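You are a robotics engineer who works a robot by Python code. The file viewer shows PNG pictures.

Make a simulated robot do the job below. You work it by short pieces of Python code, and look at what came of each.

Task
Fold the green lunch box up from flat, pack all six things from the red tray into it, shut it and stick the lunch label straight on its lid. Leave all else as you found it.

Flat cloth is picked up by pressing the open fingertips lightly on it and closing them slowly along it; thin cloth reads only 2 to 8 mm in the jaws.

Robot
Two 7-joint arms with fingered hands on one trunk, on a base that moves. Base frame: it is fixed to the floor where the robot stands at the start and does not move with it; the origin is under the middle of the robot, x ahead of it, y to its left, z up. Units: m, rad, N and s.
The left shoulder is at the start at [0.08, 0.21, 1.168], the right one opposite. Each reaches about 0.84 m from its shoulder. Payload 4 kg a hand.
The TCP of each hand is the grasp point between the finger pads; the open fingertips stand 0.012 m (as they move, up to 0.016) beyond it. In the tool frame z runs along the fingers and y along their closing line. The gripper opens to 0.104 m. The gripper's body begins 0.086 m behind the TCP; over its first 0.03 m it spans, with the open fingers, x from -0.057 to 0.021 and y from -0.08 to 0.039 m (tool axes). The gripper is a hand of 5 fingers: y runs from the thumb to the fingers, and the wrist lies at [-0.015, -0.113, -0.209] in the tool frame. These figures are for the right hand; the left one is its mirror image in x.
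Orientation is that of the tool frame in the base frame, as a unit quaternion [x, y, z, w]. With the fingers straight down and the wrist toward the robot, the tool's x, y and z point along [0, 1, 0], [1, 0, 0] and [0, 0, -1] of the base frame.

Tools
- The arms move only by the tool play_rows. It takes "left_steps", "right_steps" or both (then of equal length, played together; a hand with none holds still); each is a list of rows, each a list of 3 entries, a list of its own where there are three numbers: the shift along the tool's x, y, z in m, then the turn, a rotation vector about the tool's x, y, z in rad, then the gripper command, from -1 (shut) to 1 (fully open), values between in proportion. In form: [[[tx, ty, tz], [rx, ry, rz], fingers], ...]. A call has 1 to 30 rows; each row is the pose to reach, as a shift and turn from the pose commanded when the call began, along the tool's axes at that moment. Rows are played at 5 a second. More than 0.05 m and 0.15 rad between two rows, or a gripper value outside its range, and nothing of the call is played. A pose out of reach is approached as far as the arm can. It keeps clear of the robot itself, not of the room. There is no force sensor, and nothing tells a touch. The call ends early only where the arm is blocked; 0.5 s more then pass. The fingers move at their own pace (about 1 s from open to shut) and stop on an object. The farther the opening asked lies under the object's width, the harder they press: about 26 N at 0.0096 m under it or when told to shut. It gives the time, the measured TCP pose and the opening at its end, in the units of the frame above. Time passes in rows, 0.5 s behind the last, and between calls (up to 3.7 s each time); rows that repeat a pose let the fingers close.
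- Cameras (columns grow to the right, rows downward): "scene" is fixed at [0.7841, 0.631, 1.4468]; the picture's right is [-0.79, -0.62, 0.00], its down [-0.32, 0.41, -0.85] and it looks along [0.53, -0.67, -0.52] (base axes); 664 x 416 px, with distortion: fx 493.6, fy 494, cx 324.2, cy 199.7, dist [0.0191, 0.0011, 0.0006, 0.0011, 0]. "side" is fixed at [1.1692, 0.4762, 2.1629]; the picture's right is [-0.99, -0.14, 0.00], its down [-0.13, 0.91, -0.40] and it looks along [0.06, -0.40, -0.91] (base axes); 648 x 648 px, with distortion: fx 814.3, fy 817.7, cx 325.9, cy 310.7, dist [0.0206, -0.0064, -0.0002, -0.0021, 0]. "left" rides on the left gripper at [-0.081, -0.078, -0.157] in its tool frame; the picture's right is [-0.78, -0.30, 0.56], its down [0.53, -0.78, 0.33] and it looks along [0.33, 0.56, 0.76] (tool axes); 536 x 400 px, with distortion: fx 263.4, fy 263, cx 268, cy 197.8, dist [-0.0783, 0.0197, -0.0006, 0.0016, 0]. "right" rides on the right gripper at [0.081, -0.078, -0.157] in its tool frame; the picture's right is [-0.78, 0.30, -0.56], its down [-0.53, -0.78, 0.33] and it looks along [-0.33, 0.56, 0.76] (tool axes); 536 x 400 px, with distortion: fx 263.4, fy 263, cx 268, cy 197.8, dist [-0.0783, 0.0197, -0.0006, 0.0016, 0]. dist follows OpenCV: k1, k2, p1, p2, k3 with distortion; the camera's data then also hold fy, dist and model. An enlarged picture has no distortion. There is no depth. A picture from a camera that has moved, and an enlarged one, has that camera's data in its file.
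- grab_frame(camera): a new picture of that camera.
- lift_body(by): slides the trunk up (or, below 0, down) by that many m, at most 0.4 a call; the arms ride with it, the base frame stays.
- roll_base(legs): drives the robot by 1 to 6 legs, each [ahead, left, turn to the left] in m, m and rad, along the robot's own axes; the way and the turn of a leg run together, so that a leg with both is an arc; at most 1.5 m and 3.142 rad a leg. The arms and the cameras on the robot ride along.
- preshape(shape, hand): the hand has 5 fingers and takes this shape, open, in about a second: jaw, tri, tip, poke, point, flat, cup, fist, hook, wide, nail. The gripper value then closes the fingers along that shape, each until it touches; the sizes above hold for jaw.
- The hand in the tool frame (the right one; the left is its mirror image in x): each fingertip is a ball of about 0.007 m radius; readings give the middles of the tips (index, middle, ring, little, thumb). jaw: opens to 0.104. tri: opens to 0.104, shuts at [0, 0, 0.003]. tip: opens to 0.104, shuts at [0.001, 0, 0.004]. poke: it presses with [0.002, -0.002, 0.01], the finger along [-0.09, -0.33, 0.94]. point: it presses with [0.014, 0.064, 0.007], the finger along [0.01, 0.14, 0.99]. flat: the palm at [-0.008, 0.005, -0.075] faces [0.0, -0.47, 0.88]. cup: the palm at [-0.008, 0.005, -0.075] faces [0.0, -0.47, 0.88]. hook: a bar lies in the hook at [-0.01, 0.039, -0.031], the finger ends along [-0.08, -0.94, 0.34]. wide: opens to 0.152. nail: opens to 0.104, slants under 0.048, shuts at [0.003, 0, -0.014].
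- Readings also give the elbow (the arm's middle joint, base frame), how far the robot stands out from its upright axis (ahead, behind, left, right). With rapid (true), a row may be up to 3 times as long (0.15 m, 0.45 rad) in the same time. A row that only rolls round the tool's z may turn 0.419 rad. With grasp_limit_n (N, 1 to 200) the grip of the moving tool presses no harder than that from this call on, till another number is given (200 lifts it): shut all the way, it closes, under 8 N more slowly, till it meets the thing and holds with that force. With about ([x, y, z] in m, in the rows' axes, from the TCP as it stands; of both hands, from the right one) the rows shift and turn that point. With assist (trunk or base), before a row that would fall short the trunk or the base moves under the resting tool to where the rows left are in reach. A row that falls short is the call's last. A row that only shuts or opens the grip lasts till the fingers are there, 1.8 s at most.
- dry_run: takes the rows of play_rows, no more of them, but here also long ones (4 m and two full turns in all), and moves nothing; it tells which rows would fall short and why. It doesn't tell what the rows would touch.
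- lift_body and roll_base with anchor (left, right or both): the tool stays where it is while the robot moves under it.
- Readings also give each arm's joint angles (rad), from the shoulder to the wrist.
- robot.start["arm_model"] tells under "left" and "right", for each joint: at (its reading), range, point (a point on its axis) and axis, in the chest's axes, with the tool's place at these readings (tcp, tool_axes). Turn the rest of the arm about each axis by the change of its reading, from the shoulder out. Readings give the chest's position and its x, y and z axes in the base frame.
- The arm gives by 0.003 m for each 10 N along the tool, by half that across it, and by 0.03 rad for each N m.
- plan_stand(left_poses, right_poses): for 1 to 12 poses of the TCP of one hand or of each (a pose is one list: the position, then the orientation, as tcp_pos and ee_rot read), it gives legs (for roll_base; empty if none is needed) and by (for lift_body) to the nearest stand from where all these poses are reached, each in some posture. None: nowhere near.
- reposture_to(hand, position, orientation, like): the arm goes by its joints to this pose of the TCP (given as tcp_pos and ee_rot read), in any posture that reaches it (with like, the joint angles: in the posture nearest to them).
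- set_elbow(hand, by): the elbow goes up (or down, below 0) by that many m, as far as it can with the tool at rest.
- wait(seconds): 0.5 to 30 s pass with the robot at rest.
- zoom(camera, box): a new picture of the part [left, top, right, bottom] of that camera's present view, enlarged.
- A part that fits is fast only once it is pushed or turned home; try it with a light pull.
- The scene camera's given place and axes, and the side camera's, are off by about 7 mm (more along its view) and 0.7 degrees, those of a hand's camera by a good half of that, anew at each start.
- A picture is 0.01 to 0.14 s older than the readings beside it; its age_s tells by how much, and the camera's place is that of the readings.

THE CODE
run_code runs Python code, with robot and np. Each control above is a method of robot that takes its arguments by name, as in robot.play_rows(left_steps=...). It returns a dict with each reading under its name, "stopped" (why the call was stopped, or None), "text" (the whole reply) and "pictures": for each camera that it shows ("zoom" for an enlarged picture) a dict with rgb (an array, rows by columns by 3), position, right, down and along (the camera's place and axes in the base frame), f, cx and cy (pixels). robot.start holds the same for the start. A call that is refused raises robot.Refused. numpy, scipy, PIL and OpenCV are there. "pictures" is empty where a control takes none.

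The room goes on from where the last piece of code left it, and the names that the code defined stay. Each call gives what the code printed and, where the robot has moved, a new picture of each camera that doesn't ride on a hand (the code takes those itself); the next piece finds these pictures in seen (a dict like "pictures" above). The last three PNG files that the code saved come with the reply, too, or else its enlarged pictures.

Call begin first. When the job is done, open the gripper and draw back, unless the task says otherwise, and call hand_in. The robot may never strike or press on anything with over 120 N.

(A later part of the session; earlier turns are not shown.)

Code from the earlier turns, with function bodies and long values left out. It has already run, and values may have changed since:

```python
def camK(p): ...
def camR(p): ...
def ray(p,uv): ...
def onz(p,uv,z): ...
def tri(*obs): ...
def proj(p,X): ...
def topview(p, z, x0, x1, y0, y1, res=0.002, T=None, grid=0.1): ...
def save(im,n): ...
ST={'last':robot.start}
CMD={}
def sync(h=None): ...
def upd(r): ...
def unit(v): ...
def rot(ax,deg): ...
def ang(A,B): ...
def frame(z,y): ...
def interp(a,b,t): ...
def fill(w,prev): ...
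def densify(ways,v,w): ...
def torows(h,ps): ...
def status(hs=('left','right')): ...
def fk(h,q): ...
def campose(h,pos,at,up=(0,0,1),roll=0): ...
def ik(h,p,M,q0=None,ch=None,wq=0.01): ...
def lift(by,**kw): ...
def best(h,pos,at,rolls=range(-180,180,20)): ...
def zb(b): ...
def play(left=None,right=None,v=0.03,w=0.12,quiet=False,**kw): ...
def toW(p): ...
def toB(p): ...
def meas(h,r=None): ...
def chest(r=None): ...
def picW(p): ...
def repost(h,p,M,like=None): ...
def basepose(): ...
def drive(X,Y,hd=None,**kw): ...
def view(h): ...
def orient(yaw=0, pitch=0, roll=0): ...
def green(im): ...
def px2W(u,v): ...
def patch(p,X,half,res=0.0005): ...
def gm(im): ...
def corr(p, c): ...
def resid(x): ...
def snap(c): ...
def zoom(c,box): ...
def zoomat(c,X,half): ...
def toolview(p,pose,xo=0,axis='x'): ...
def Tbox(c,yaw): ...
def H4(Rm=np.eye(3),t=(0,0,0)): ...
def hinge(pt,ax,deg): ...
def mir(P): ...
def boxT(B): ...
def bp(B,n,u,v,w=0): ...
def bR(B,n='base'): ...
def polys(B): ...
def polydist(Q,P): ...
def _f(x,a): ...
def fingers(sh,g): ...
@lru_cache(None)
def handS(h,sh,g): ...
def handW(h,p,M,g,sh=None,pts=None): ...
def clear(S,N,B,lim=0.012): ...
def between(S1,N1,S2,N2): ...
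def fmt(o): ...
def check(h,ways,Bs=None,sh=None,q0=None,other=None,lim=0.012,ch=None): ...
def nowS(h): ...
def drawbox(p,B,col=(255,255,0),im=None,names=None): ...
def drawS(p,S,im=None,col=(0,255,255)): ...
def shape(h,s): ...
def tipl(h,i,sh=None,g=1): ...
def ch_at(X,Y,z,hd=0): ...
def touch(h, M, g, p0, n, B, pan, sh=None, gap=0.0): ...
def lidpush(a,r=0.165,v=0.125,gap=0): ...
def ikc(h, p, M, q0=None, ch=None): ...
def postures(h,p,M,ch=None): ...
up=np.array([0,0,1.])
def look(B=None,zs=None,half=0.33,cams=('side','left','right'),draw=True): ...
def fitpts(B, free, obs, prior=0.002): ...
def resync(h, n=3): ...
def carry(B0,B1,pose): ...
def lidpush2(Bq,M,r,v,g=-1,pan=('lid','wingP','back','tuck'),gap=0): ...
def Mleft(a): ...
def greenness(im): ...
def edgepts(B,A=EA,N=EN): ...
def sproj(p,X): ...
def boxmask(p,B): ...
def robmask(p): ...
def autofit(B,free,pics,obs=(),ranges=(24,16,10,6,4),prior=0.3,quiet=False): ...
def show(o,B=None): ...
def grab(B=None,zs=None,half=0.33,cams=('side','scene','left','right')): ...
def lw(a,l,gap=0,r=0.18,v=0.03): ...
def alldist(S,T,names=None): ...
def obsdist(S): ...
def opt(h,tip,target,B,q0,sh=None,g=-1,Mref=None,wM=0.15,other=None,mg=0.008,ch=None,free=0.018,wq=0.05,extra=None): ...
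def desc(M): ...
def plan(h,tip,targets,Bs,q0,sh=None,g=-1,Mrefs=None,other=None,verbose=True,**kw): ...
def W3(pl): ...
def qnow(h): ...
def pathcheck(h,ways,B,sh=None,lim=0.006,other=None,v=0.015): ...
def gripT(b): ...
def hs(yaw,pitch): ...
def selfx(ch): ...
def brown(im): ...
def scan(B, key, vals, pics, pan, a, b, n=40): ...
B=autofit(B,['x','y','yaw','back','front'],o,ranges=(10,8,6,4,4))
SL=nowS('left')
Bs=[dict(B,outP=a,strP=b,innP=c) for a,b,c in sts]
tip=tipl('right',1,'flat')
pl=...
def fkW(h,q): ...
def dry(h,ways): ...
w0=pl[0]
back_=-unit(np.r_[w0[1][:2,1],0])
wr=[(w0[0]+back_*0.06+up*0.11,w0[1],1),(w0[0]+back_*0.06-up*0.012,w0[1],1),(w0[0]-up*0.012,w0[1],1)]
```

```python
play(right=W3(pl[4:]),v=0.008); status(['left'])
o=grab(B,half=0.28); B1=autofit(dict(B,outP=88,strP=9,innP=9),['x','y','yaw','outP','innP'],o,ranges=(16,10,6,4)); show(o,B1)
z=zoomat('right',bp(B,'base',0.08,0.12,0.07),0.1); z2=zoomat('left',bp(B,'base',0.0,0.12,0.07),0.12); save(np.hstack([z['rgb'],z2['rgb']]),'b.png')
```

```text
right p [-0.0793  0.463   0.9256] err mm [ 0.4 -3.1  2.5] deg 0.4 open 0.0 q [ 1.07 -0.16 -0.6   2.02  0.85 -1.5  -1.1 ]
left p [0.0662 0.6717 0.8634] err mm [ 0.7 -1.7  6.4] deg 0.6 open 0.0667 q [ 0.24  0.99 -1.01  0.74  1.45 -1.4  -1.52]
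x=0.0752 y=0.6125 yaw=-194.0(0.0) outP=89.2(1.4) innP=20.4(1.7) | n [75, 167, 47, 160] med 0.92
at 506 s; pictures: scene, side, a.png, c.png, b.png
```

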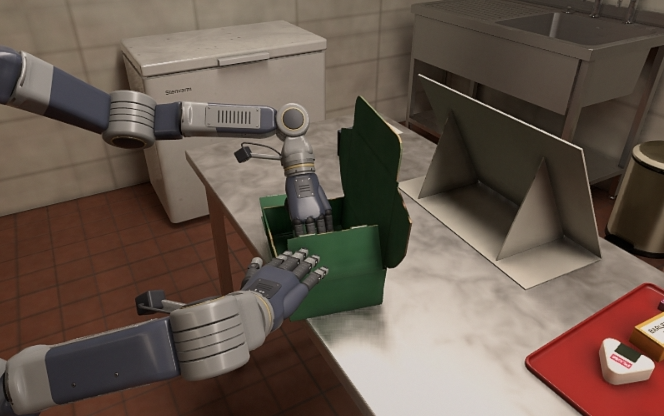

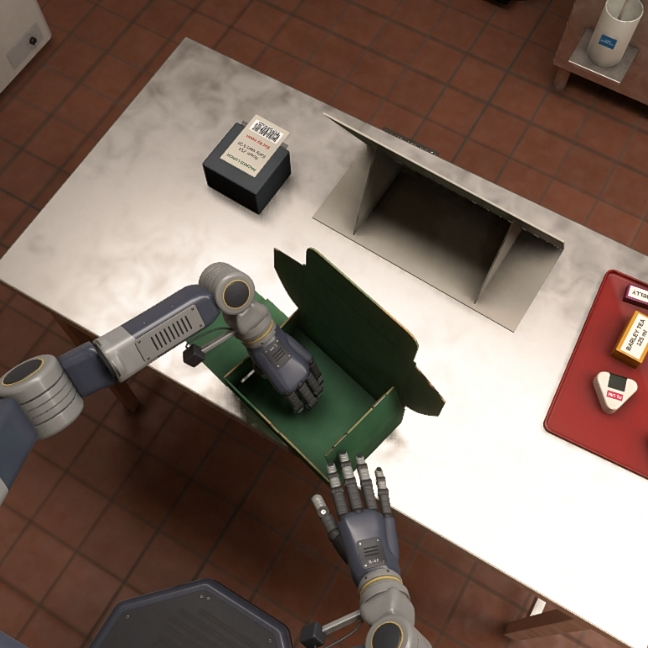

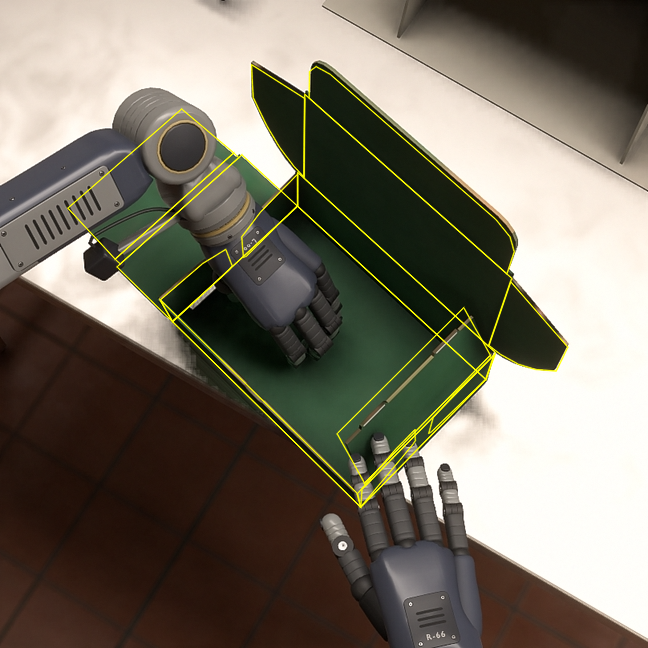

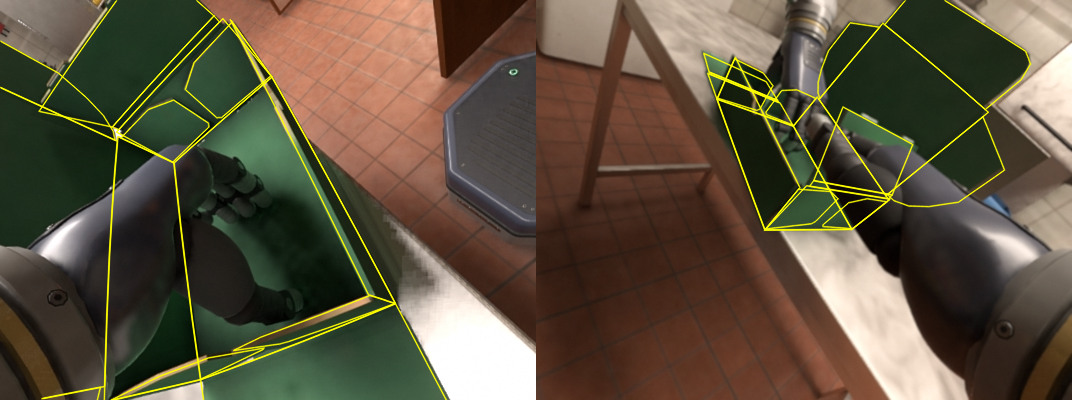

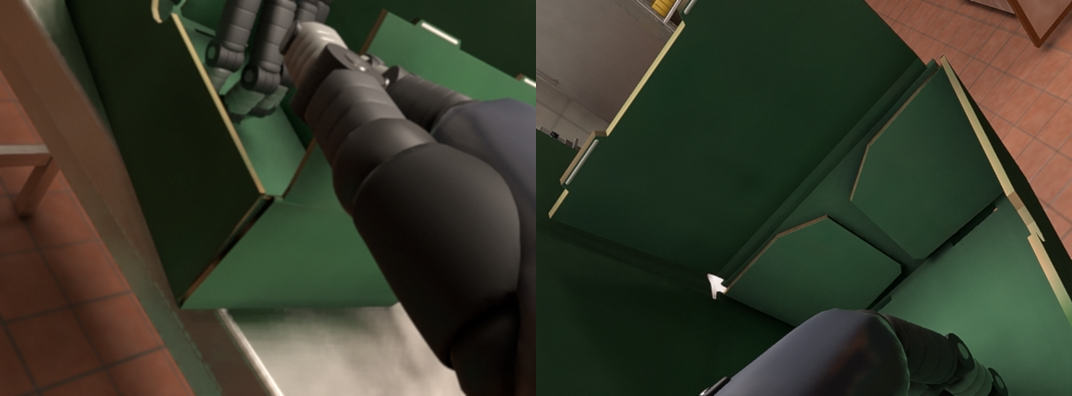

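```python
B.update(x=B1['x'],y=B1['y'],yaw=B1['yaw']); bu=bR(B)[:,0]; bv=bR(B)[:,1]
def side(B,s,out,phi): return dict(B,**{'out'+s:out,'str'+s:phi/2,'inn'+s:phi/2})
ph_=[30,50,70,90,110]; Bs=[side(B,'P',89,a) for a in ph_]
refs=[orient(np.interp(a,[30,110],[42,55]),np.interp(a,[30,110],[17,-5]),0) for a in ph_]
pl=plan('right',tip,[bp(b,'innP',np.interp(a,[30,110],[0.052,0.035]),np.interp(a,[30,70],[0.247,0.255]),-0.0095) for b,a in zip(Bs,ph_)],Bs,qnow('right'),'flat',1,refs,other=SL,extra=selfx(chest()),free=0.04,wM=0.3)
dry('right',W3(pl));
```

```text
0 z[ 0.2   0.21 -0.96] y[0.69 0.66 0.29] q [-0.6 -0.1  0.9  2.   0.9 -1.4 -0.9] c0.00 innP:index2-1 ('middle2', 'index0', 119)
1 z[ 0.15  0.15 -0.98] y[0.69 0.69 0.22] q [-0.6 -0.   0.8  2.   0.7 -1.5 -0.9] c0.00 innP:middle2+0 ('middle2', 'index0', 100)
2 z[ 0.11  0.09 -0.99] y[0.67 0.73 0.14] q [-0.6  0.1  0.8  2.   0.6 -1.6 -0.9] c0.00 innP:middle2+0 ('middle2', 'index0', 80)
3 z[ 0.09  0.03 -1.  ] y[0.65 0.75 0.08] q [-0.6  0.1  0.7  1.9  0.5 -1.6 -0.9] c0.00 innP:middle2+0 ('middle2', 'index0', 65)
4 z[ 0.09 -0.08 -0.99] y[ 0.63  0.78 -0.  ] q [-0.5  0.2  0.6  1.9  0.4 -1.6 -0.9] c0.00 strP:little2+4 innP:middle2+0 ('middle2', 'middle0', 54)
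DRY ['every row is in reach', 'right fingertips at the last pose, as now bent (base frame): [[1.231, 0.163, 0.925], [1.218, 0.143, 0.925], [1.194, 0.139, 0.933], [1.166, 0.149, 0.948], [1.241, 0.212, 0.947]]']
at 506 s; pictures: scene, side
```

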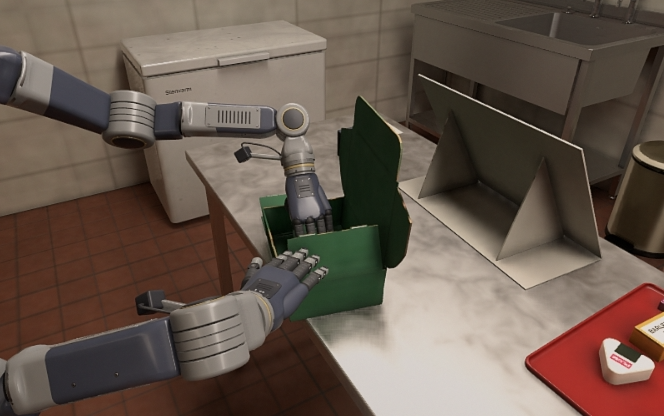

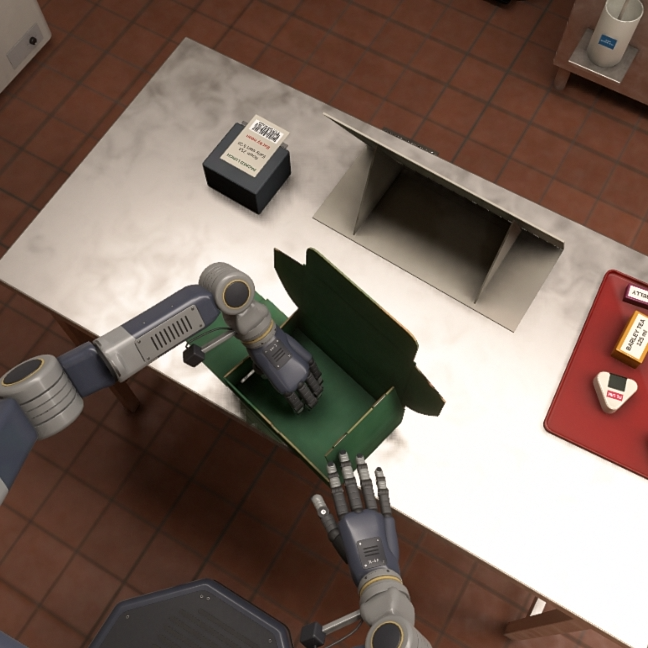

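```python
play(right=W3(pl),v=0.007); status(['left'])
o=grab(B,half=0.22); show(o,side(B,'P',88,105))
z2=zoomat('left',bp(B,'base',0.0,0.10,0.06),0.12); save(np.hstack([z2['rgb'],drawbox(z2,side(B,'P',88,105))]),'c.png')
```

```text
right p [-0.0474  0.4804  0.9048] err mm [-0.6 -2.1  0.8] deg 0.5 open 0.0 q [ 0.81  0.17 -0.84  1.92  0.52 -1.48 -0.78]
left p [0.0661 0.6719 0.8634] err mm [ 0.6 -1.5  6.4] deg 0.6 open 0.0667 q [ 0.24  0.99 -1.01  0.75  1.45 -1.4  -1.52]
at 509 s; pictures: scene, side, a.png, b.png, c.png
```

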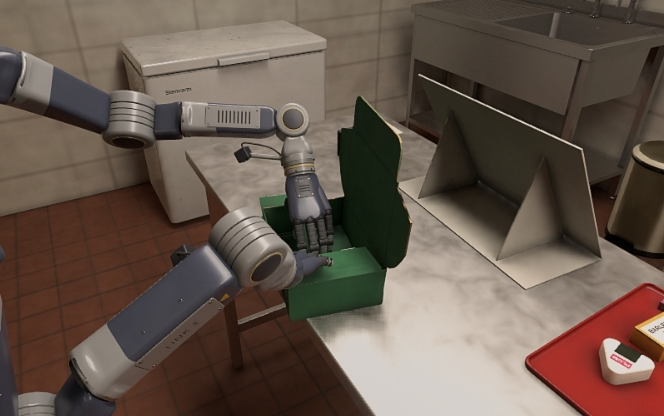

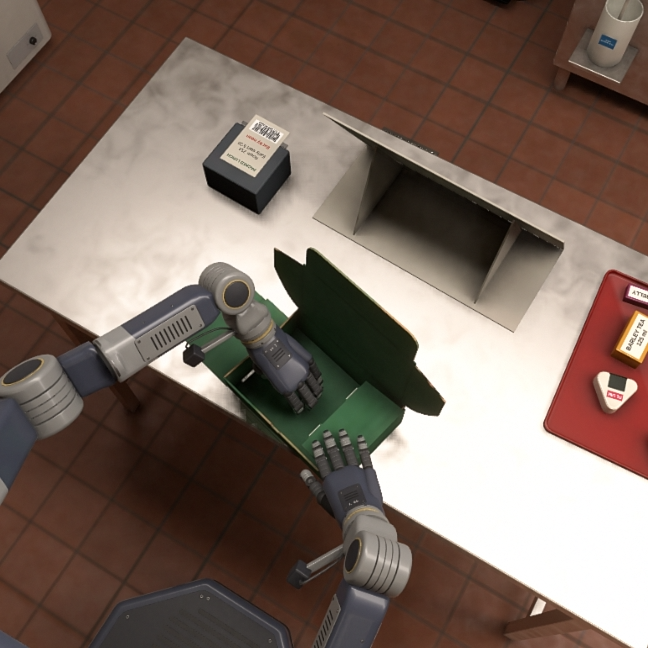

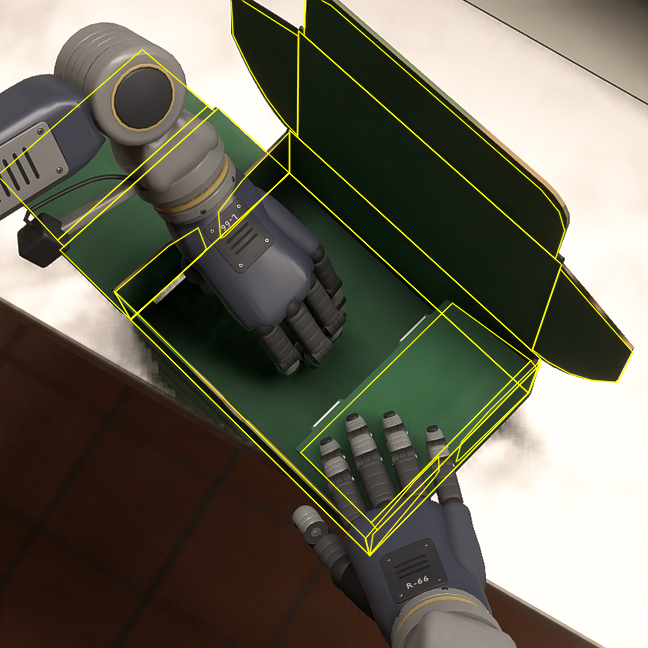

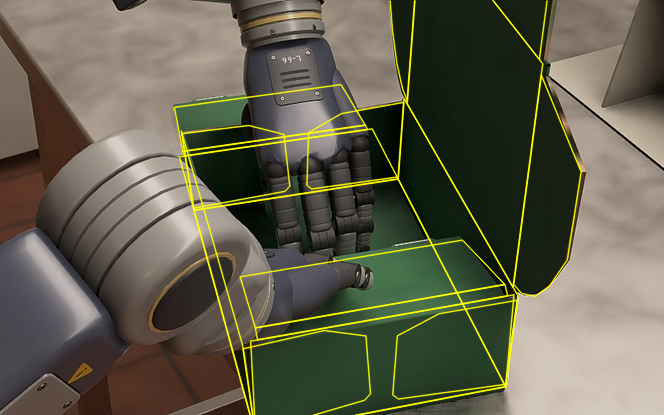

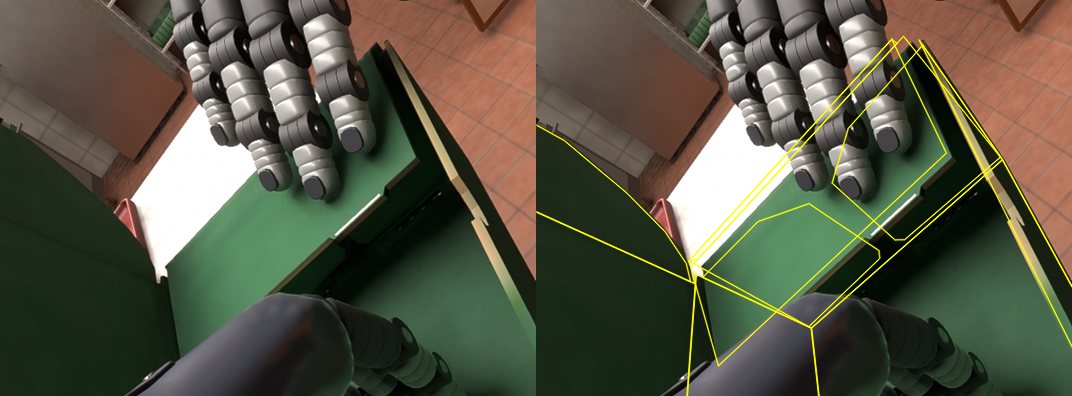

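```python
play(right=W3(pl[-2::-1]),v=0.012)
p=CMD['right'][0]
play(right=[(p+bv*0.04-up*0.002,None),(p+bv*0.08+bu*0.01,None),(p+bv*0.12+bu*0.05+up*0.04,None)],v=0.012)
shape('right','jaw'); resync('right')
o=grab(B,half=0.25); B1=side(B,'P',55,65); show(o,B1)
```

```text
right p [-0.0794  0.4606  0.9292] err mm [-1.4 -3.8  0.3] deg 0.1 open 0.0 q [ 1.01 -0.11 -0.62  2.04  0.79 -1.52 -1.03]
right p [-0.1585  0.3573  0.9695] err mm [-2.9 -2.8  0.6] deg 0.2 open 0.0 q [ 1.24 -0.   -0.3   2.12  1.06 -1.98 -1.16]
at 518 s; pictures: scene, side, a.png, b.png, c.png
```

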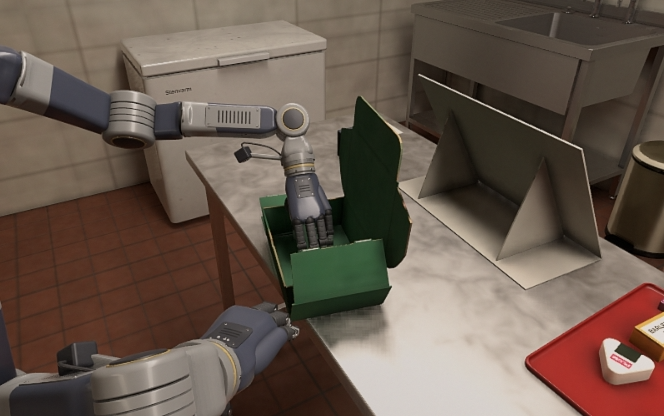

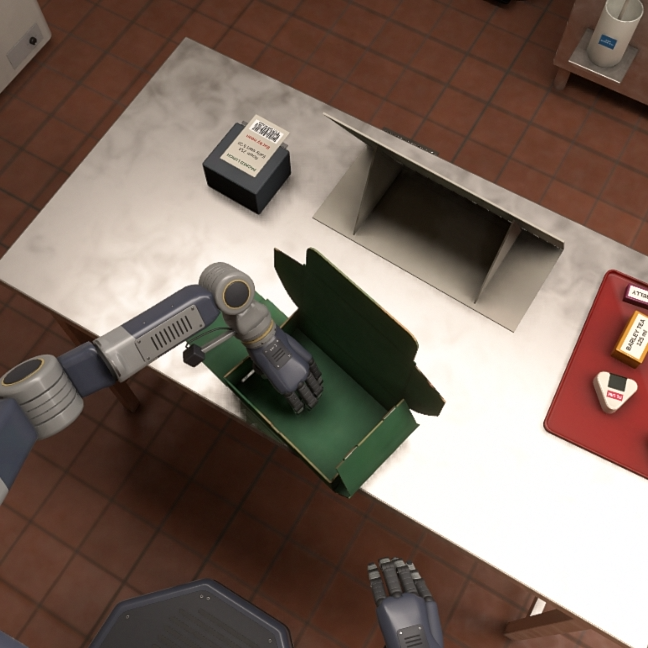

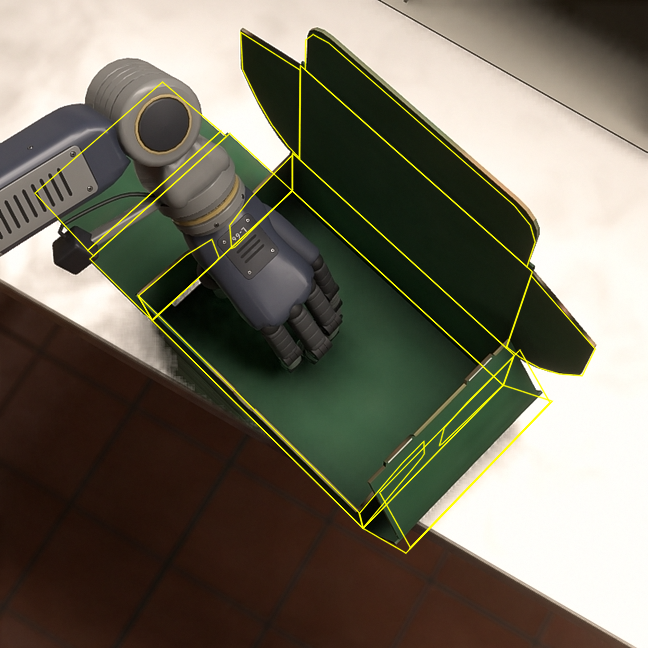

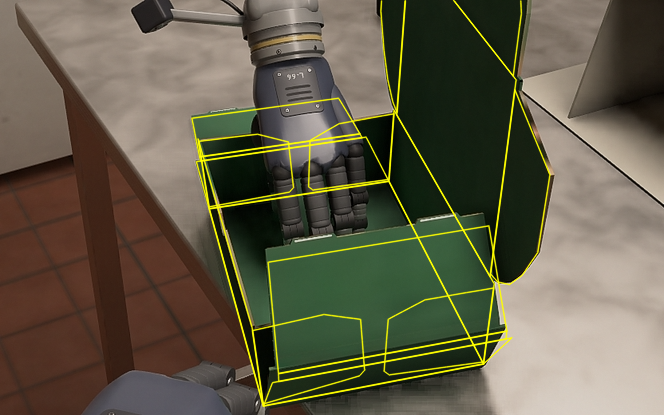

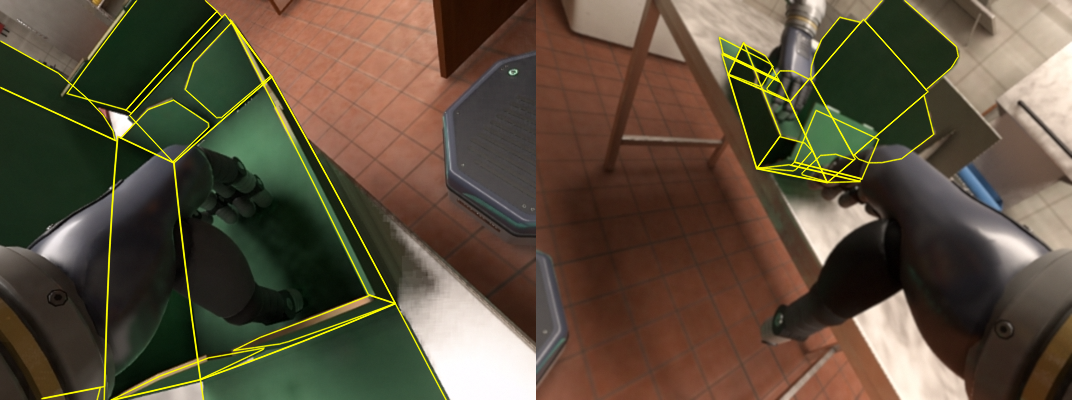

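```python
def toBox(P,B): T=np.linalg.inv(boxT(B)['base']); return (T@np.r_[P,1])[:3]
def onplane(p,uv,P0,n): o_,v=ray(p,uv); return o_+v*((P0-o_)@n)/(v@n)
for n,a,b in [('tip front',(370,484),(264,249)),('tip rear',(506,345),(482,213)),('top front',(399,545),(273,372)),('top rear',(541,394),(507,326))]:
    X,e=tri((o['side'],a),(o['scene'],b)); print(n,toBox(X,B),e)
z=zoomat('right',bp(B,'base',0.06,0.14,0.07),0.09); z2=zoomat('scene',bp(B,'base',-0.05,0.15,0.07),0.05); z3=zoomat('left',bp(B,'base',0.0,0.14,0.07),0.12)
save(z['rgb'],'a.png'); save(z2['rgb'],'b.png'); save(z3['rgb'],'c.png')
```

```text
tip front [0.0738 0.121  0.1341] [0.0003, 0.0003]
tip rear [-0.0694  0.1207  0.1342] [0.0019, 0.0019]
top front [0.0787 0.1566 0.0638] [0.0009, 0.0009]
top rear [-0.0789  0.1548  0.0645] [0.0013, 0.0013]
at 520 s; pictures: a.png, b.png, c.png
```

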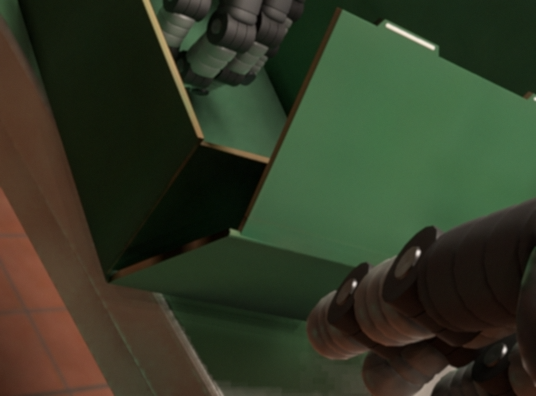

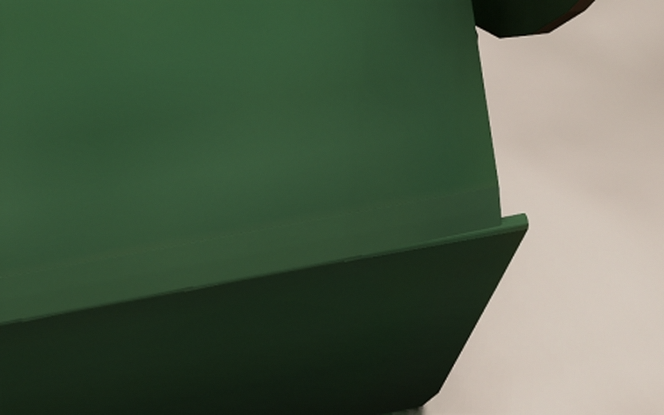

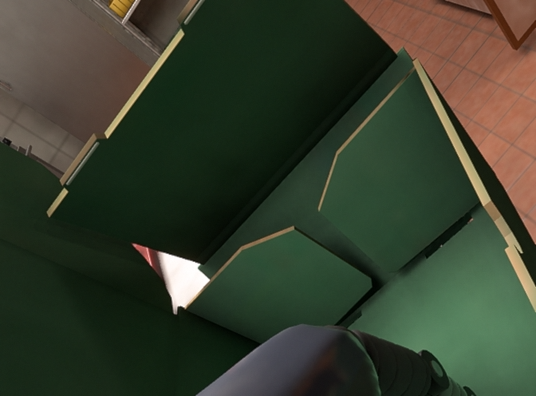

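```python
def side(B,s,out,phi):
    a=min(phi,92); return dict(B,**{'out'+s:out,'str'+s:a,'inn'+s:phi-a})
def jawpose(B,s,out,phi,tilt,u=0.012,r=0.250,dist=None,wf=0.0095):
    sg=1 if s=='P' else -1; h='right' if s=='P' else 'left'
    b=side(B,s,out,phi); F=toBox(bp(b,'inn'+s,u,sg*r,-wf),B); t=np.radians(tilt)
    y=np.array([0,-sg*np.cos(t),np.sin(t)]); z=np.array([0,-sg*np.sin(t),-np.cos(t)])
    if dist is None: dist=(0.12+0.0095-abs(F[1]))/np.cos(t)
    c=F-y*dist/2-z*0.003; T=boxT(B)['base']; M=T[:3,:3]@frame(z,y)
    return ((T@np.r_[c,1])[:3],M,float(np.clip((dist-0.0145)/0.052-1,-1,1))),b
def rollplan(B,s,o0=62,p0=54):
    seq=[(o0-8,p0-2,45,0.084),(o0,p0,45,0.084),((o0+89)/2,p0+8,45,0.084),(89,p0+16,45,0.084),(89,90,35,None),(89,105,26,None),(89,118,17,None),(89,129,10,None),(89,139,5,None),(89,148,2,None),(89,156,0,None),(89,163,0,None),(89,170,0,None)]
    return [jawpose(B,s,a,b,c,dist=d) for a,b,c,d in seq]
rp=rollplan(B,'P'); print([round(0.052*(w[2]+1),4) for w,_ in rp])
check('right',[w for w,_ in rp],[b for _,b in rp],'jaw',q0=np.array([1.0,0.5,-0.8,1.2,1.8,-1.4,-1.8]),other=SL,lim=0.008);
```

```text
[0.0695, 0.0695, 0.0695, 0.0695, 0.0612, 0.0557, 0.0497, 0.0445, 0.0394, 0.0343, 0.0291, 0.0242, 0.019]
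0 [0.017 0.43  0.94 ] q [ 0.93  0.63 -0.82  1.03  1.88 -1.56 -1.64]  innP:index2-0 ('index2', 'middle0', 155)
1 [0.022 0.448 0.944] q [ 0.9   0.61 -0.83  1.06  1.87 -1.52 -1.62]  innP:index2-0 ('index2', 'middle0', 140)
2 [0.03  0.482 0.941] q [ 0.84  0.59 -0.84  1.09  1.87 -1.44 -1.61]  innP:index2-0 ('index2', 'middle0', 108)
3 [0.038 0.512 0.929] q [ 0.76  0.58 -0.84  1.06  1.87 -1.36 -1.63]  outP:thumb2+4 innP:middle2-0 ('index2', 'middle0', 74)
4 [0.039 0.518 0.919] q [ 0.76  0.62 -0.91  1.15  1.72 -1.29 -1.49]  feP:thumb2+6 outP:thumb2+0 innP:index2-0 ('index2', 'middle0', 60)
5 [0.039 0.519 0.913] q [ 0.75  0.66 -0.97  1.21  1.59 -1.26 -1.35]  feP:thumb2+6 outP:thumb2+0 innP:index2-0 ('index2', 'middle0', 53)
6 [0.039 0.519 0.908] q [ 0.73  0.72 -1.03  1.26  1.46 -1.25 -1.2 ]  feP:thumb2+6 outP:thumb2+1 innP:index2-0 ('middle1', 'middle0', 47)
7 [0.039 0.517 0.904] q [ 0.7   0.77 -1.07  1.28  1.37 -1.26 -1.09]  feP:thumb2+6 outP:thumb2+0 innP:index2-0 ('middle1', 'middle0', 45)
8 [0.039 0.516 0.9  ] q [ 0.67  0.81 -1.1   1.28  1.31 -1.27 -1.02]  feP:thumb2+6 outP:thumb2+1 innP:index2-0 ('middle1', 'middle0', 45)
9 [0.038 0.513 0.896] q [ 0.65  0.82 -1.12  1.28  1.28 -1.28 -0.98]  feP:thumb2+6 outP:thumb2+1 strP:thumb1+7 innP:index2+0 ('middle1', 'middle0', 47)
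10 [0.037 0.511 0.892] q [ 0.64  0.83 -1.13  1.27  1.26 -1.29 -0.96]  feP:thumb2+6 outP:thumb2+1 strP:thumb1+7 innP:middle2+0 ('middle0', 'middle0', 48)
11 [0.037 0.509 0.889] q [ 0.65  0.83 -1.13  1.27  1.26 -1.28 -0.97]  feP:thumb2+6 outP:thumb2+1 innP:middle2+0 ('middle0', 'middle0', 51)
12 [0.036 0.506 0.887] q [ 0.66  0.82 -1.14  1.27  1.26 -1.28 -0.98]  feP:thumb2+6 outP:thumb2+1 innP:middle2+0 ('middle0', 'middle0', 54)
at 520 s; pictures: none, as the robot has not moved
```

```python
ws=[w for w,_ in rp]; w0=ws[0]; Bn=side(B,'P',62,54)
wr=[(w0[0]+bv*0.08+bu*0.05+up*0.03,w0[1],w0[2]),(w0[0]+bv*0.02+up*0.003,w0[1],w0[2])]
pathcheck('right',wr,Bn,other=SL); dry('right',wr+ws)
if play(right=wr,v=0.02):
    resync('right')
    play(right=ws[:4],v=0.008)
    play(right=ws[4:8],v=0.02,w=0.149); status(['left'])
    o=grab(B,half=0.22); show(o,rp[7][1])
    z2=zoomat('left',bp(B,'base',0.0,0.10,0.05),0.12); save(np.hstack([z2['rgb'],o['right']['rgb']]),'c.png')
```

```text
path right clear  q_end [ 0.7  0.6 -0.4  1.   1.6 -1.7 -1.6]
DRY ['every row is in reach', 'right fingertips at the last pose, as now bent (base frame): [[1.215, 0.12, 0.885], [1.205, 0.106, 0.884], [1.195, 0.093, 0.888], [1.183, 0.082, 0.906], [1.117, 0.186, 0.887]]']
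right p [0.0143 0.4105 0.9454] err mm [ 1.8 -0.4  2. ] deg 0.3 open 0.0704 q [ 0.79  0.56 -0.45  1.04  1.66 -1.72 -1.61]
right p [0.0374 0.5146 0.9263] err mm [-0.4  2.2 -2.3] deg 0.4 open 0.0706 q [ 0.6   0.5  -0.51  1.08  1.67 -1.48 -1.61]
right p [0.0385 0.5182 0.9039] err mm [-0.6  0.8 -0.4] deg 0.2 open 0.0472 q [ 0.55  0.63 -0.74  1.3   1.16 -1.41 -1.13]
left p [0.0661 0.6716 0.8633] err mm [ 0.6 -1.7  6.3] deg 0.6 open 0.0666 q [ 0.24  0.99 -1.02  0.75  1.45 -1.4  -1.52]
Traceback (most recent call last):
  File "code97", line 10, in <module>
    z2=zoomat('left',bp(B,'base',0.0,0.10,0.05),0.12); save(np.hstack([z2['rgb'],o['right']['rgb']]),'c.png')
                                                            ~~~~~~~~~^^^^^^^^^^^^^^^^^^^^^^^^^^^^^^^
ValueError: all the input array dimensions except for the concatenation axis must match exactly, but along dimension 0, the array at index 0 has size 396 and the array at index 1 has size 400
at 533 s; pictures: scene, side, a.png, b.png, c.png
```

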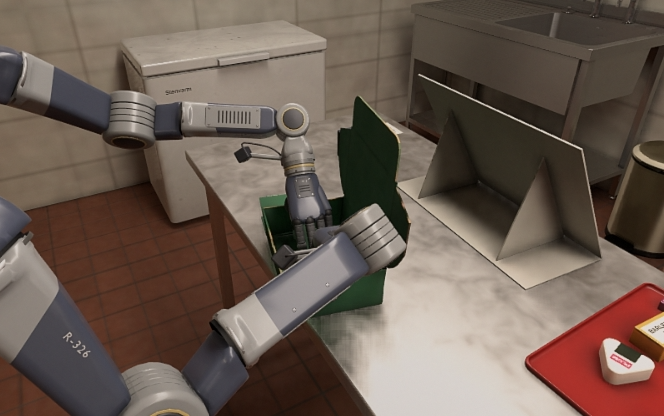

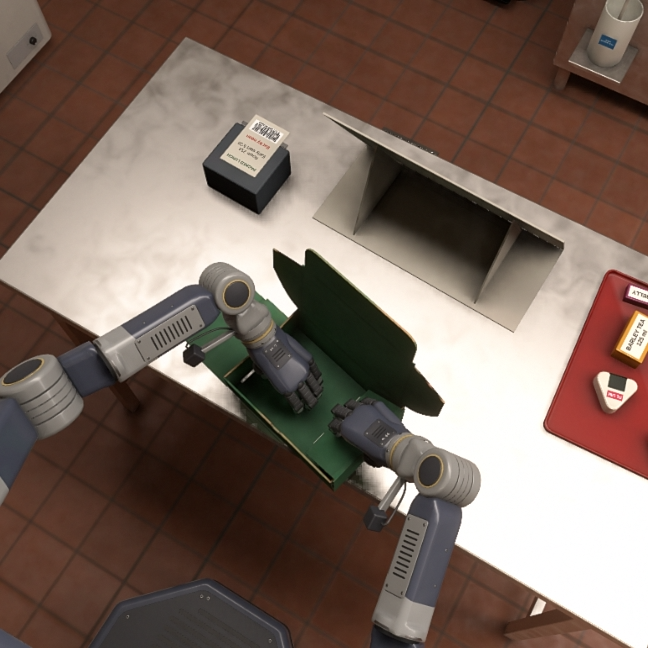

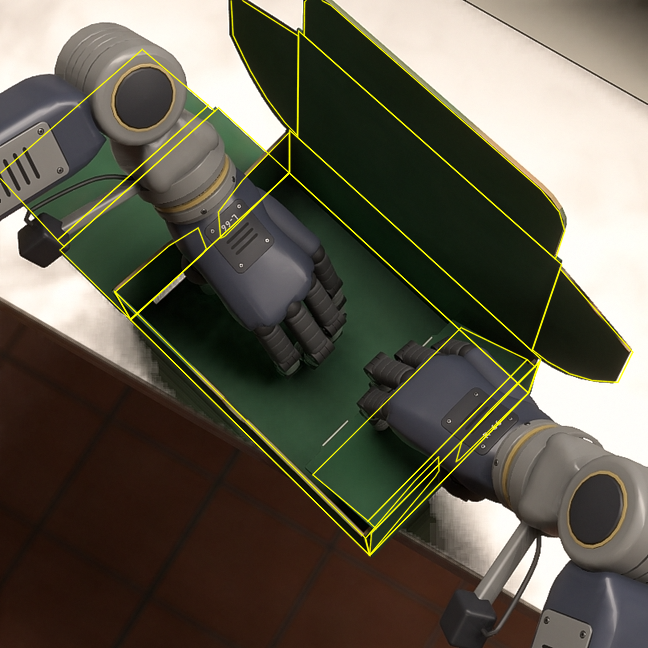

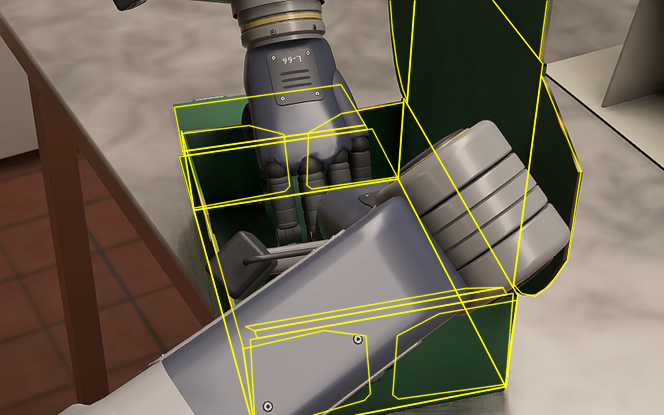

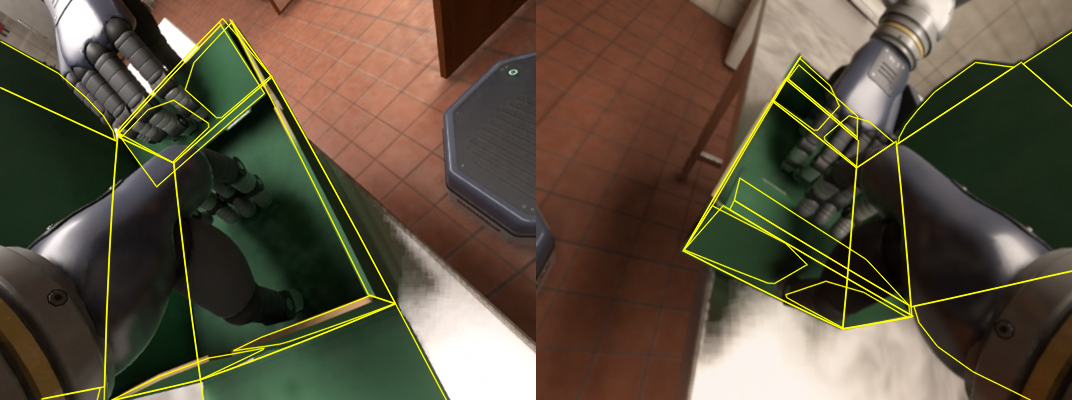

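```python
def hs_(*ims):
    H=max(i.shape[0] for i in ims); return np.hstack([np.pad(i,((0,H-i.shape[0]),(0,0),(0,0))) for i in ims])
def bright(im,g=0.6): return np.uint8(255*(im/255.)**g)
play(right=ws[8:12],v=0.02,w=0.149); status(['left']); print(ST['last']['right_fingertips'])
z1=zoomat('side',bp(B,'base',0.0,0.10,0.04),0.12); z2=zoomat('left',bp(B,'base',0.02,0.10,0.03),0.1); z3=zoomat('right',bp(B,'base',0.04,0.11,0.05),0.07)
save(bright(z1['rgb']),'a.png'); save(bright(hs_(z2['rgb'],z3['rgb'])),'b.png')
```

```text
right p [0.0364 0.5119 0.8897] err mm [-0.5  3.3  0.6] deg 0.4 open 0.0357 q [ 0.52  0.67 -0.8   1.3   1.03 -1.44 -1.04]
left p [0.0662 0.6718 0.8634] err mm [ 0.7 -1.6  6.4] deg 0.6 open 0.0666 q [ 0.24  0.99 -1.02  0.75  1.45 -1.4  -1.52]
[[0.0069, 0.0256, 0.0037], [-0.0102, 0.0287, 0.0044], [-0.0272, 0.0237, -0.0001], [-0.0433, 0.0252, -0.0121], [0.0001, -0.0205, 0.0017]]
at 535 s; pictures: scene, side, a.png, b.png
```

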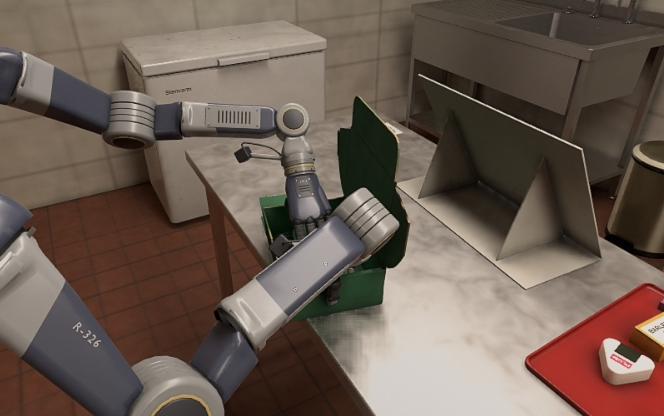

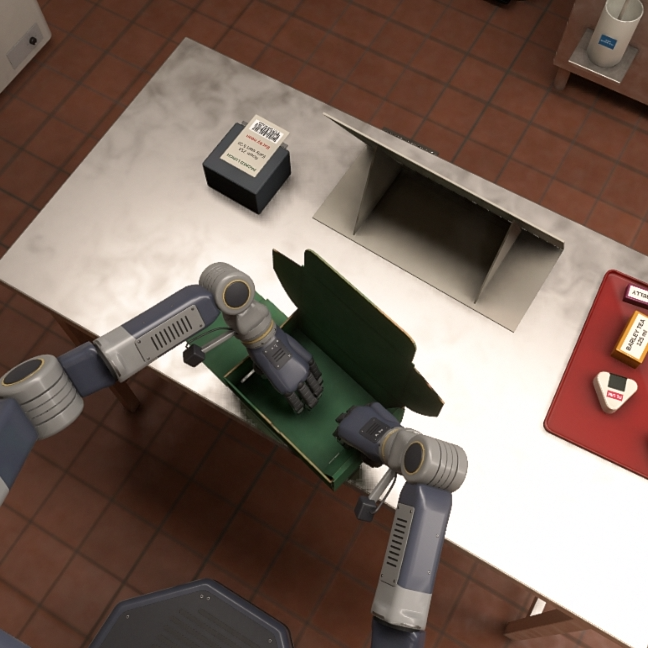

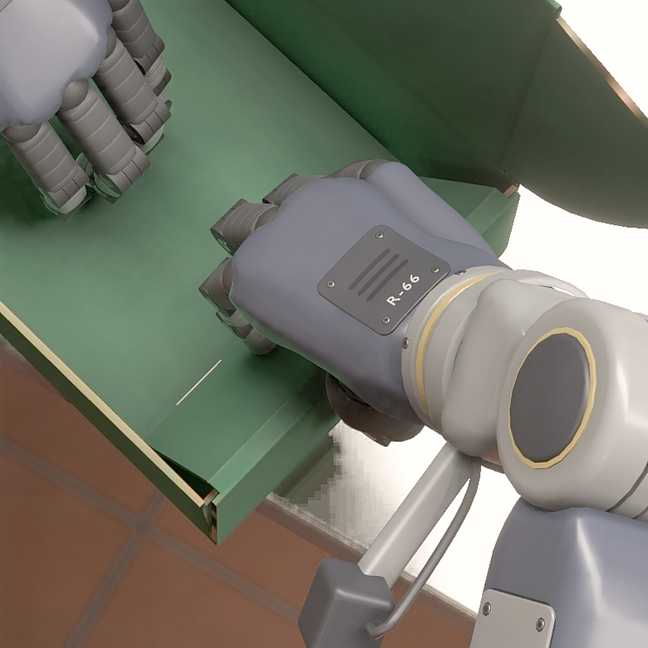

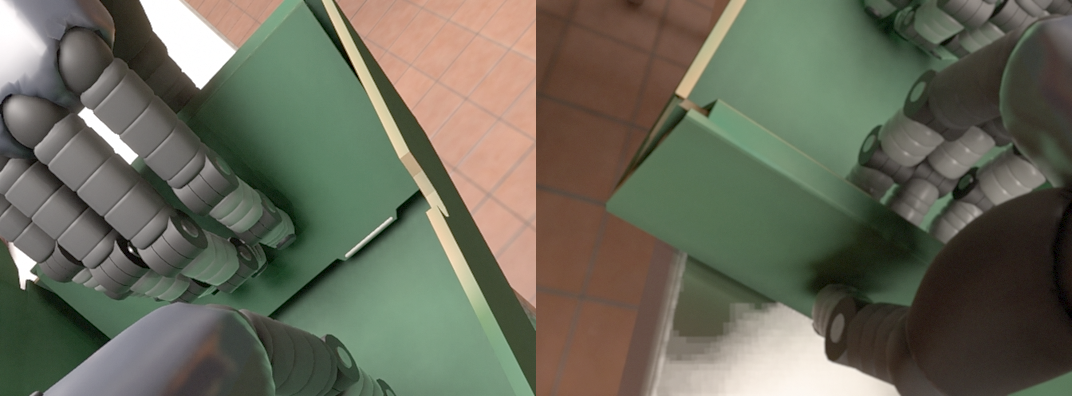

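```python
play(right=[ws[11]]*3); print(ST['last']['right_fingertips'])
pf=bp(B,'base',0.012,0.1165,0.033); Mv=ws[-1][1]
play(right=[(ws[12][0],Mv,ws[12][2])]*3); print(ST['last']['right_fingertips'])
z1=zoomat('side',bp(B,'base',0.0,0.10,0.04),0.12); z2=zoomat('left',bp(B,'base',0.02,0.10,0.03),0.1); z3=zoomat('right',bp(B,'base',0.04,0.11,0.05),0.07)
save(bright(z1['rgb']),'a.png'); save(bright(hs_(z2['rgb'],z3['rgb'])),'b.png')
```

```text
right p [0.0375 0.5102 0.8884] err mm [ 0.7  1.6 -0.7] deg 0.3 open 0.0259 q [ 0.52  0.67 -0.8   1.3   1.03 -1.44 -1.04]
[[0.0058, 0.0188, 0.0043], [-0.0108, 0.0208, 0.0044], [-0.0274, 0.0214, -0.0003], [-0.0426, 0.0179, -0.0117], [-0.0002, -0.0183, 0.0028]]
right p [0.0358 0.5055 0.8884] err mm [-0.4 -0.5  1.9] deg 0.5 open 0.0232 q [ 0.52  0.67 -0.8   1.3   1.03 -1.44 -1.05]
[[0.0058, 0.0181, 0.0033], [-0.011, 0.0198, 0.0034], [-0.0268, 0.0182, 0.0], [-0.0421, 0.0171, -0.0114], [-0.0002, -0.0147, 0.0017]]
at 538 s; pictures: scene, side, a.png, b.png
```

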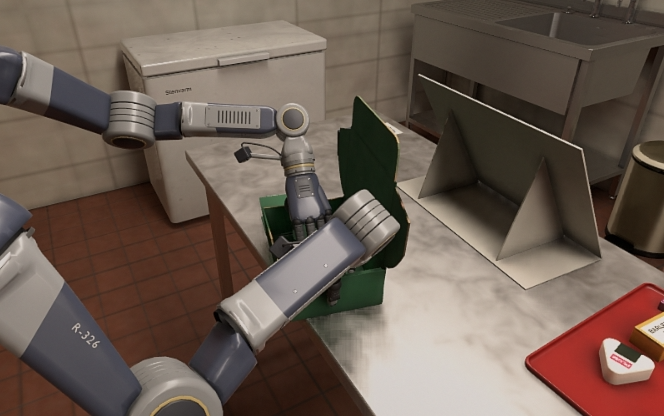

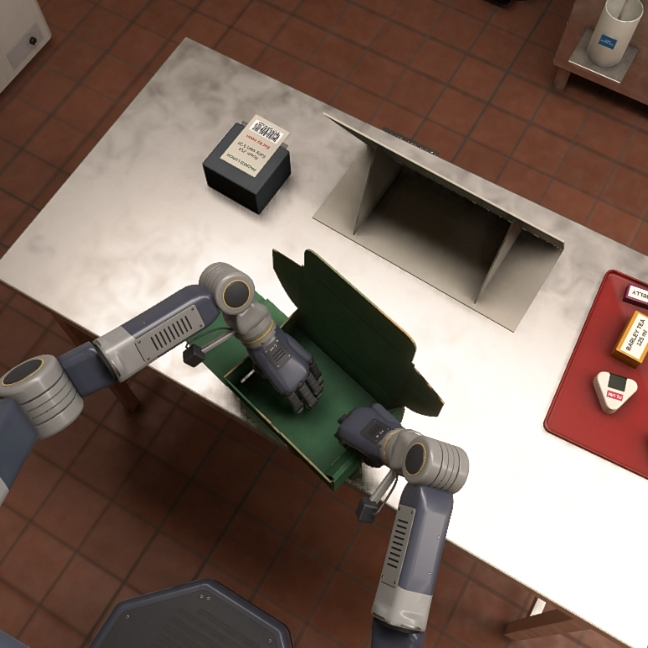

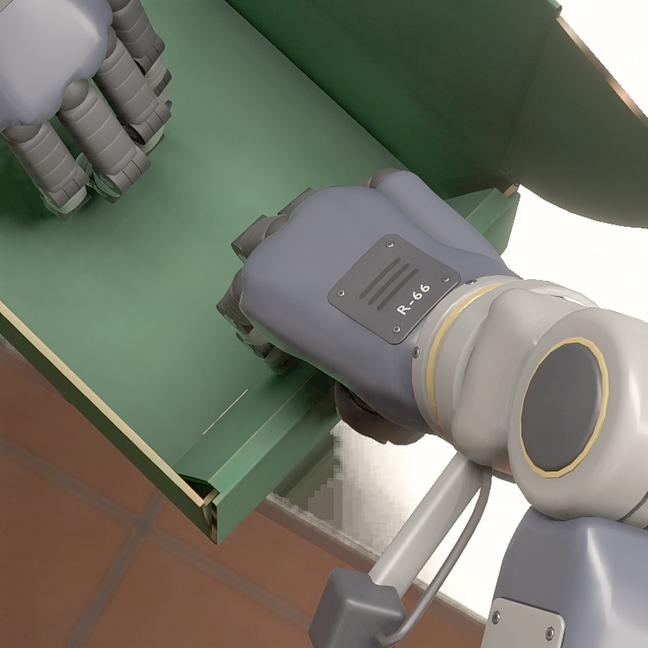

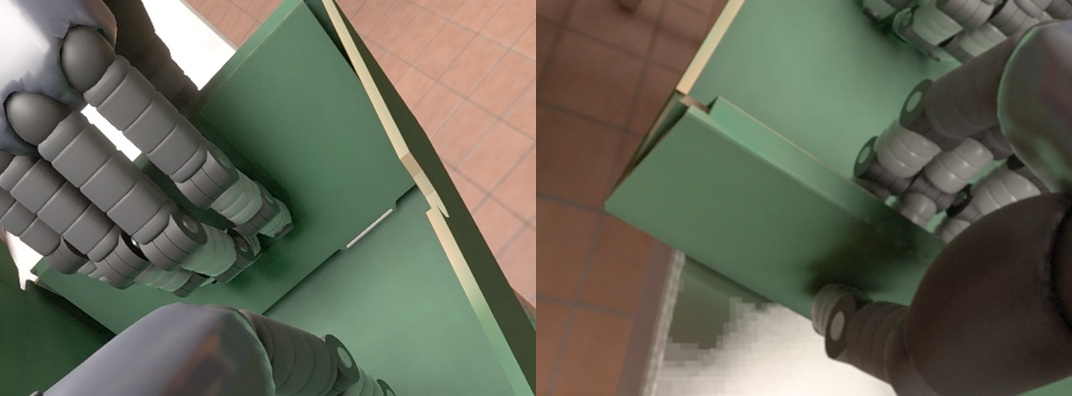

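```python
print(toBox(CMD['right'][0],B))
play(right=[(bp(B,'base',0.012,0.115,0.034),Mv,-0.78),(pf,Mv,-1),(pf,Mv,-1),(pf,Mv,-1),(pf,Mv,-1)]); print(ST['last']['right_fingertips'])
z1=zoomat('side',bp(B,'base',0.0,0.10,0.04),0.12); z2=zoomat('left',bp(B,'base',0.02,0.10,0.03),0.1); z3=zoomat('right',bp(B,'base',0.04,0.11,0.05),0.07)
save(bright(z1['rgb']),'a.png'); save(bright(hs_(z2['rgb'],z3['rgb'])),'b.png')
```

```text
[0.012  0.1128 0.0345]
right p [0.0358 0.5045 0.8874] err mm [0.5 2.1 2.4] deg 0.7 open 0.0202 q [ 0.53  0.66 -0.8   1.3   1.04 -1.44 -1.06]
[[0.005, 0.0167, 0.0033], [-0.0106, 0.0178, 0.0027], [-0.0277, 0.0174, -0.0001], [-0.0414, 0.0157, -0.0121], [0.0, -0.0144, 0.0019]]
at 539 s; pictures: scene, side, a.png, b.png
```

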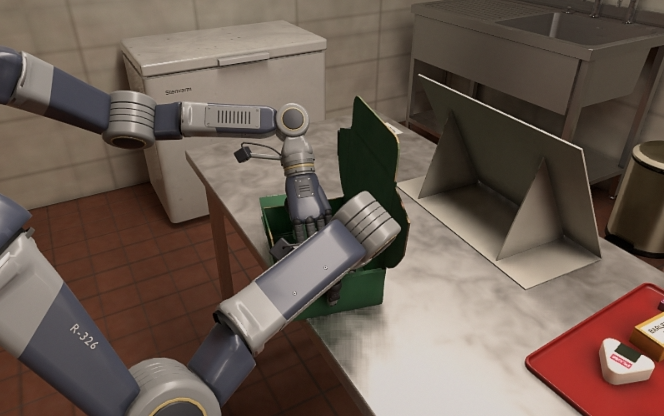

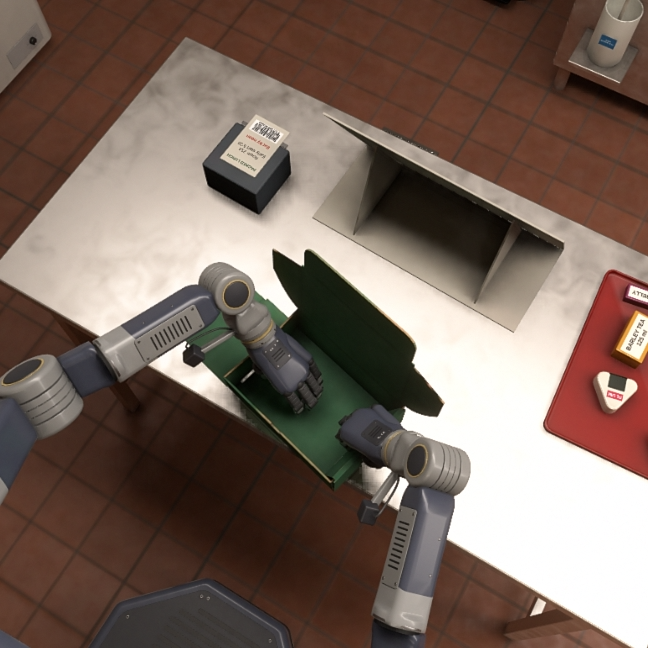

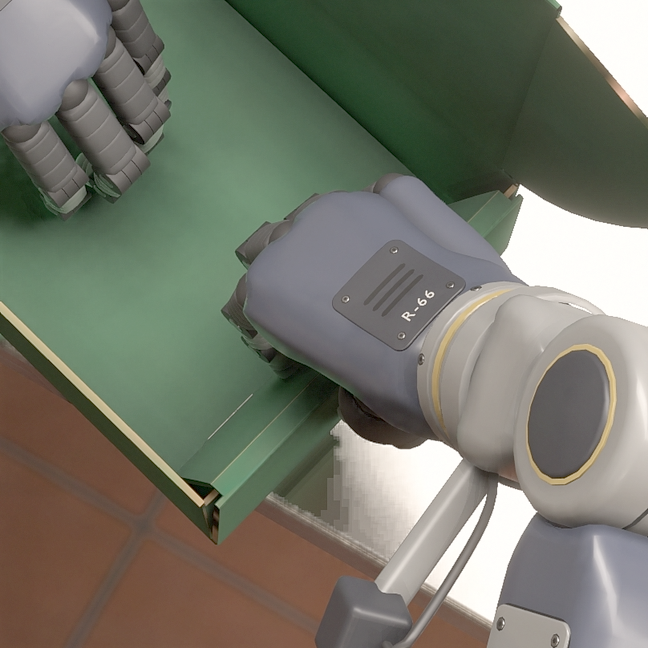

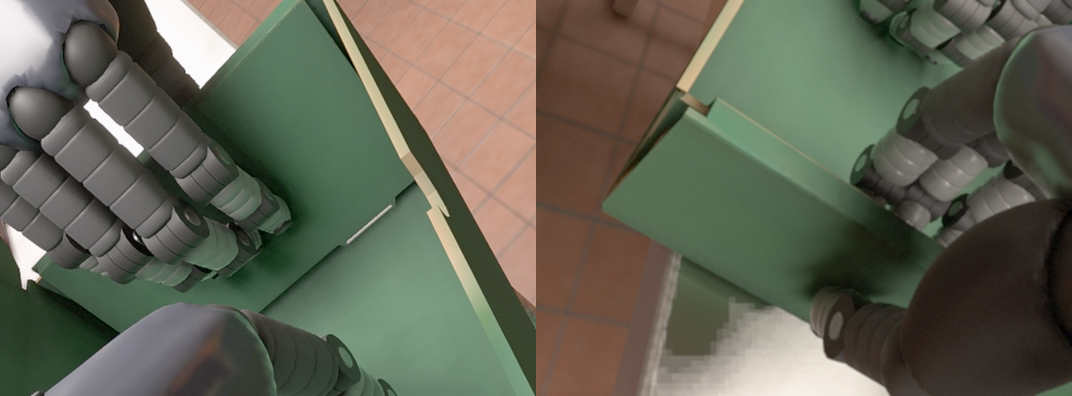

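```python
z1=zoomat('side',bp(B,'base',0.065,0.11,0.05),0.04); z2=zoomat('left',bp(B,'base',0.05,0.10,0.005),0.04); z3=zoomat('right',bp(B,'base',0.075,0.115,0.07),0.025); z4=zoomat('left',bp(B,'base',0.075,0.115,0.07),0.04)
z5=zoomat('side',bp(B,'base',-0.07,0.11,0.07),0.04); z6=zoomat('scene',bp(B,'base',-0.07,0.12,0.06),0.05)
save(bright(hs_(z1['rgb'],z5['rgb'])),'a.png'); save(bright(hs_(z2['rgb'],z4['rgb'])),'b.png'); save(bright(hs_(z3['rgb'],z6['rgb'])),'c.png')
```

```text
at 539 s; pictures: a.png, b.png, c.png
```

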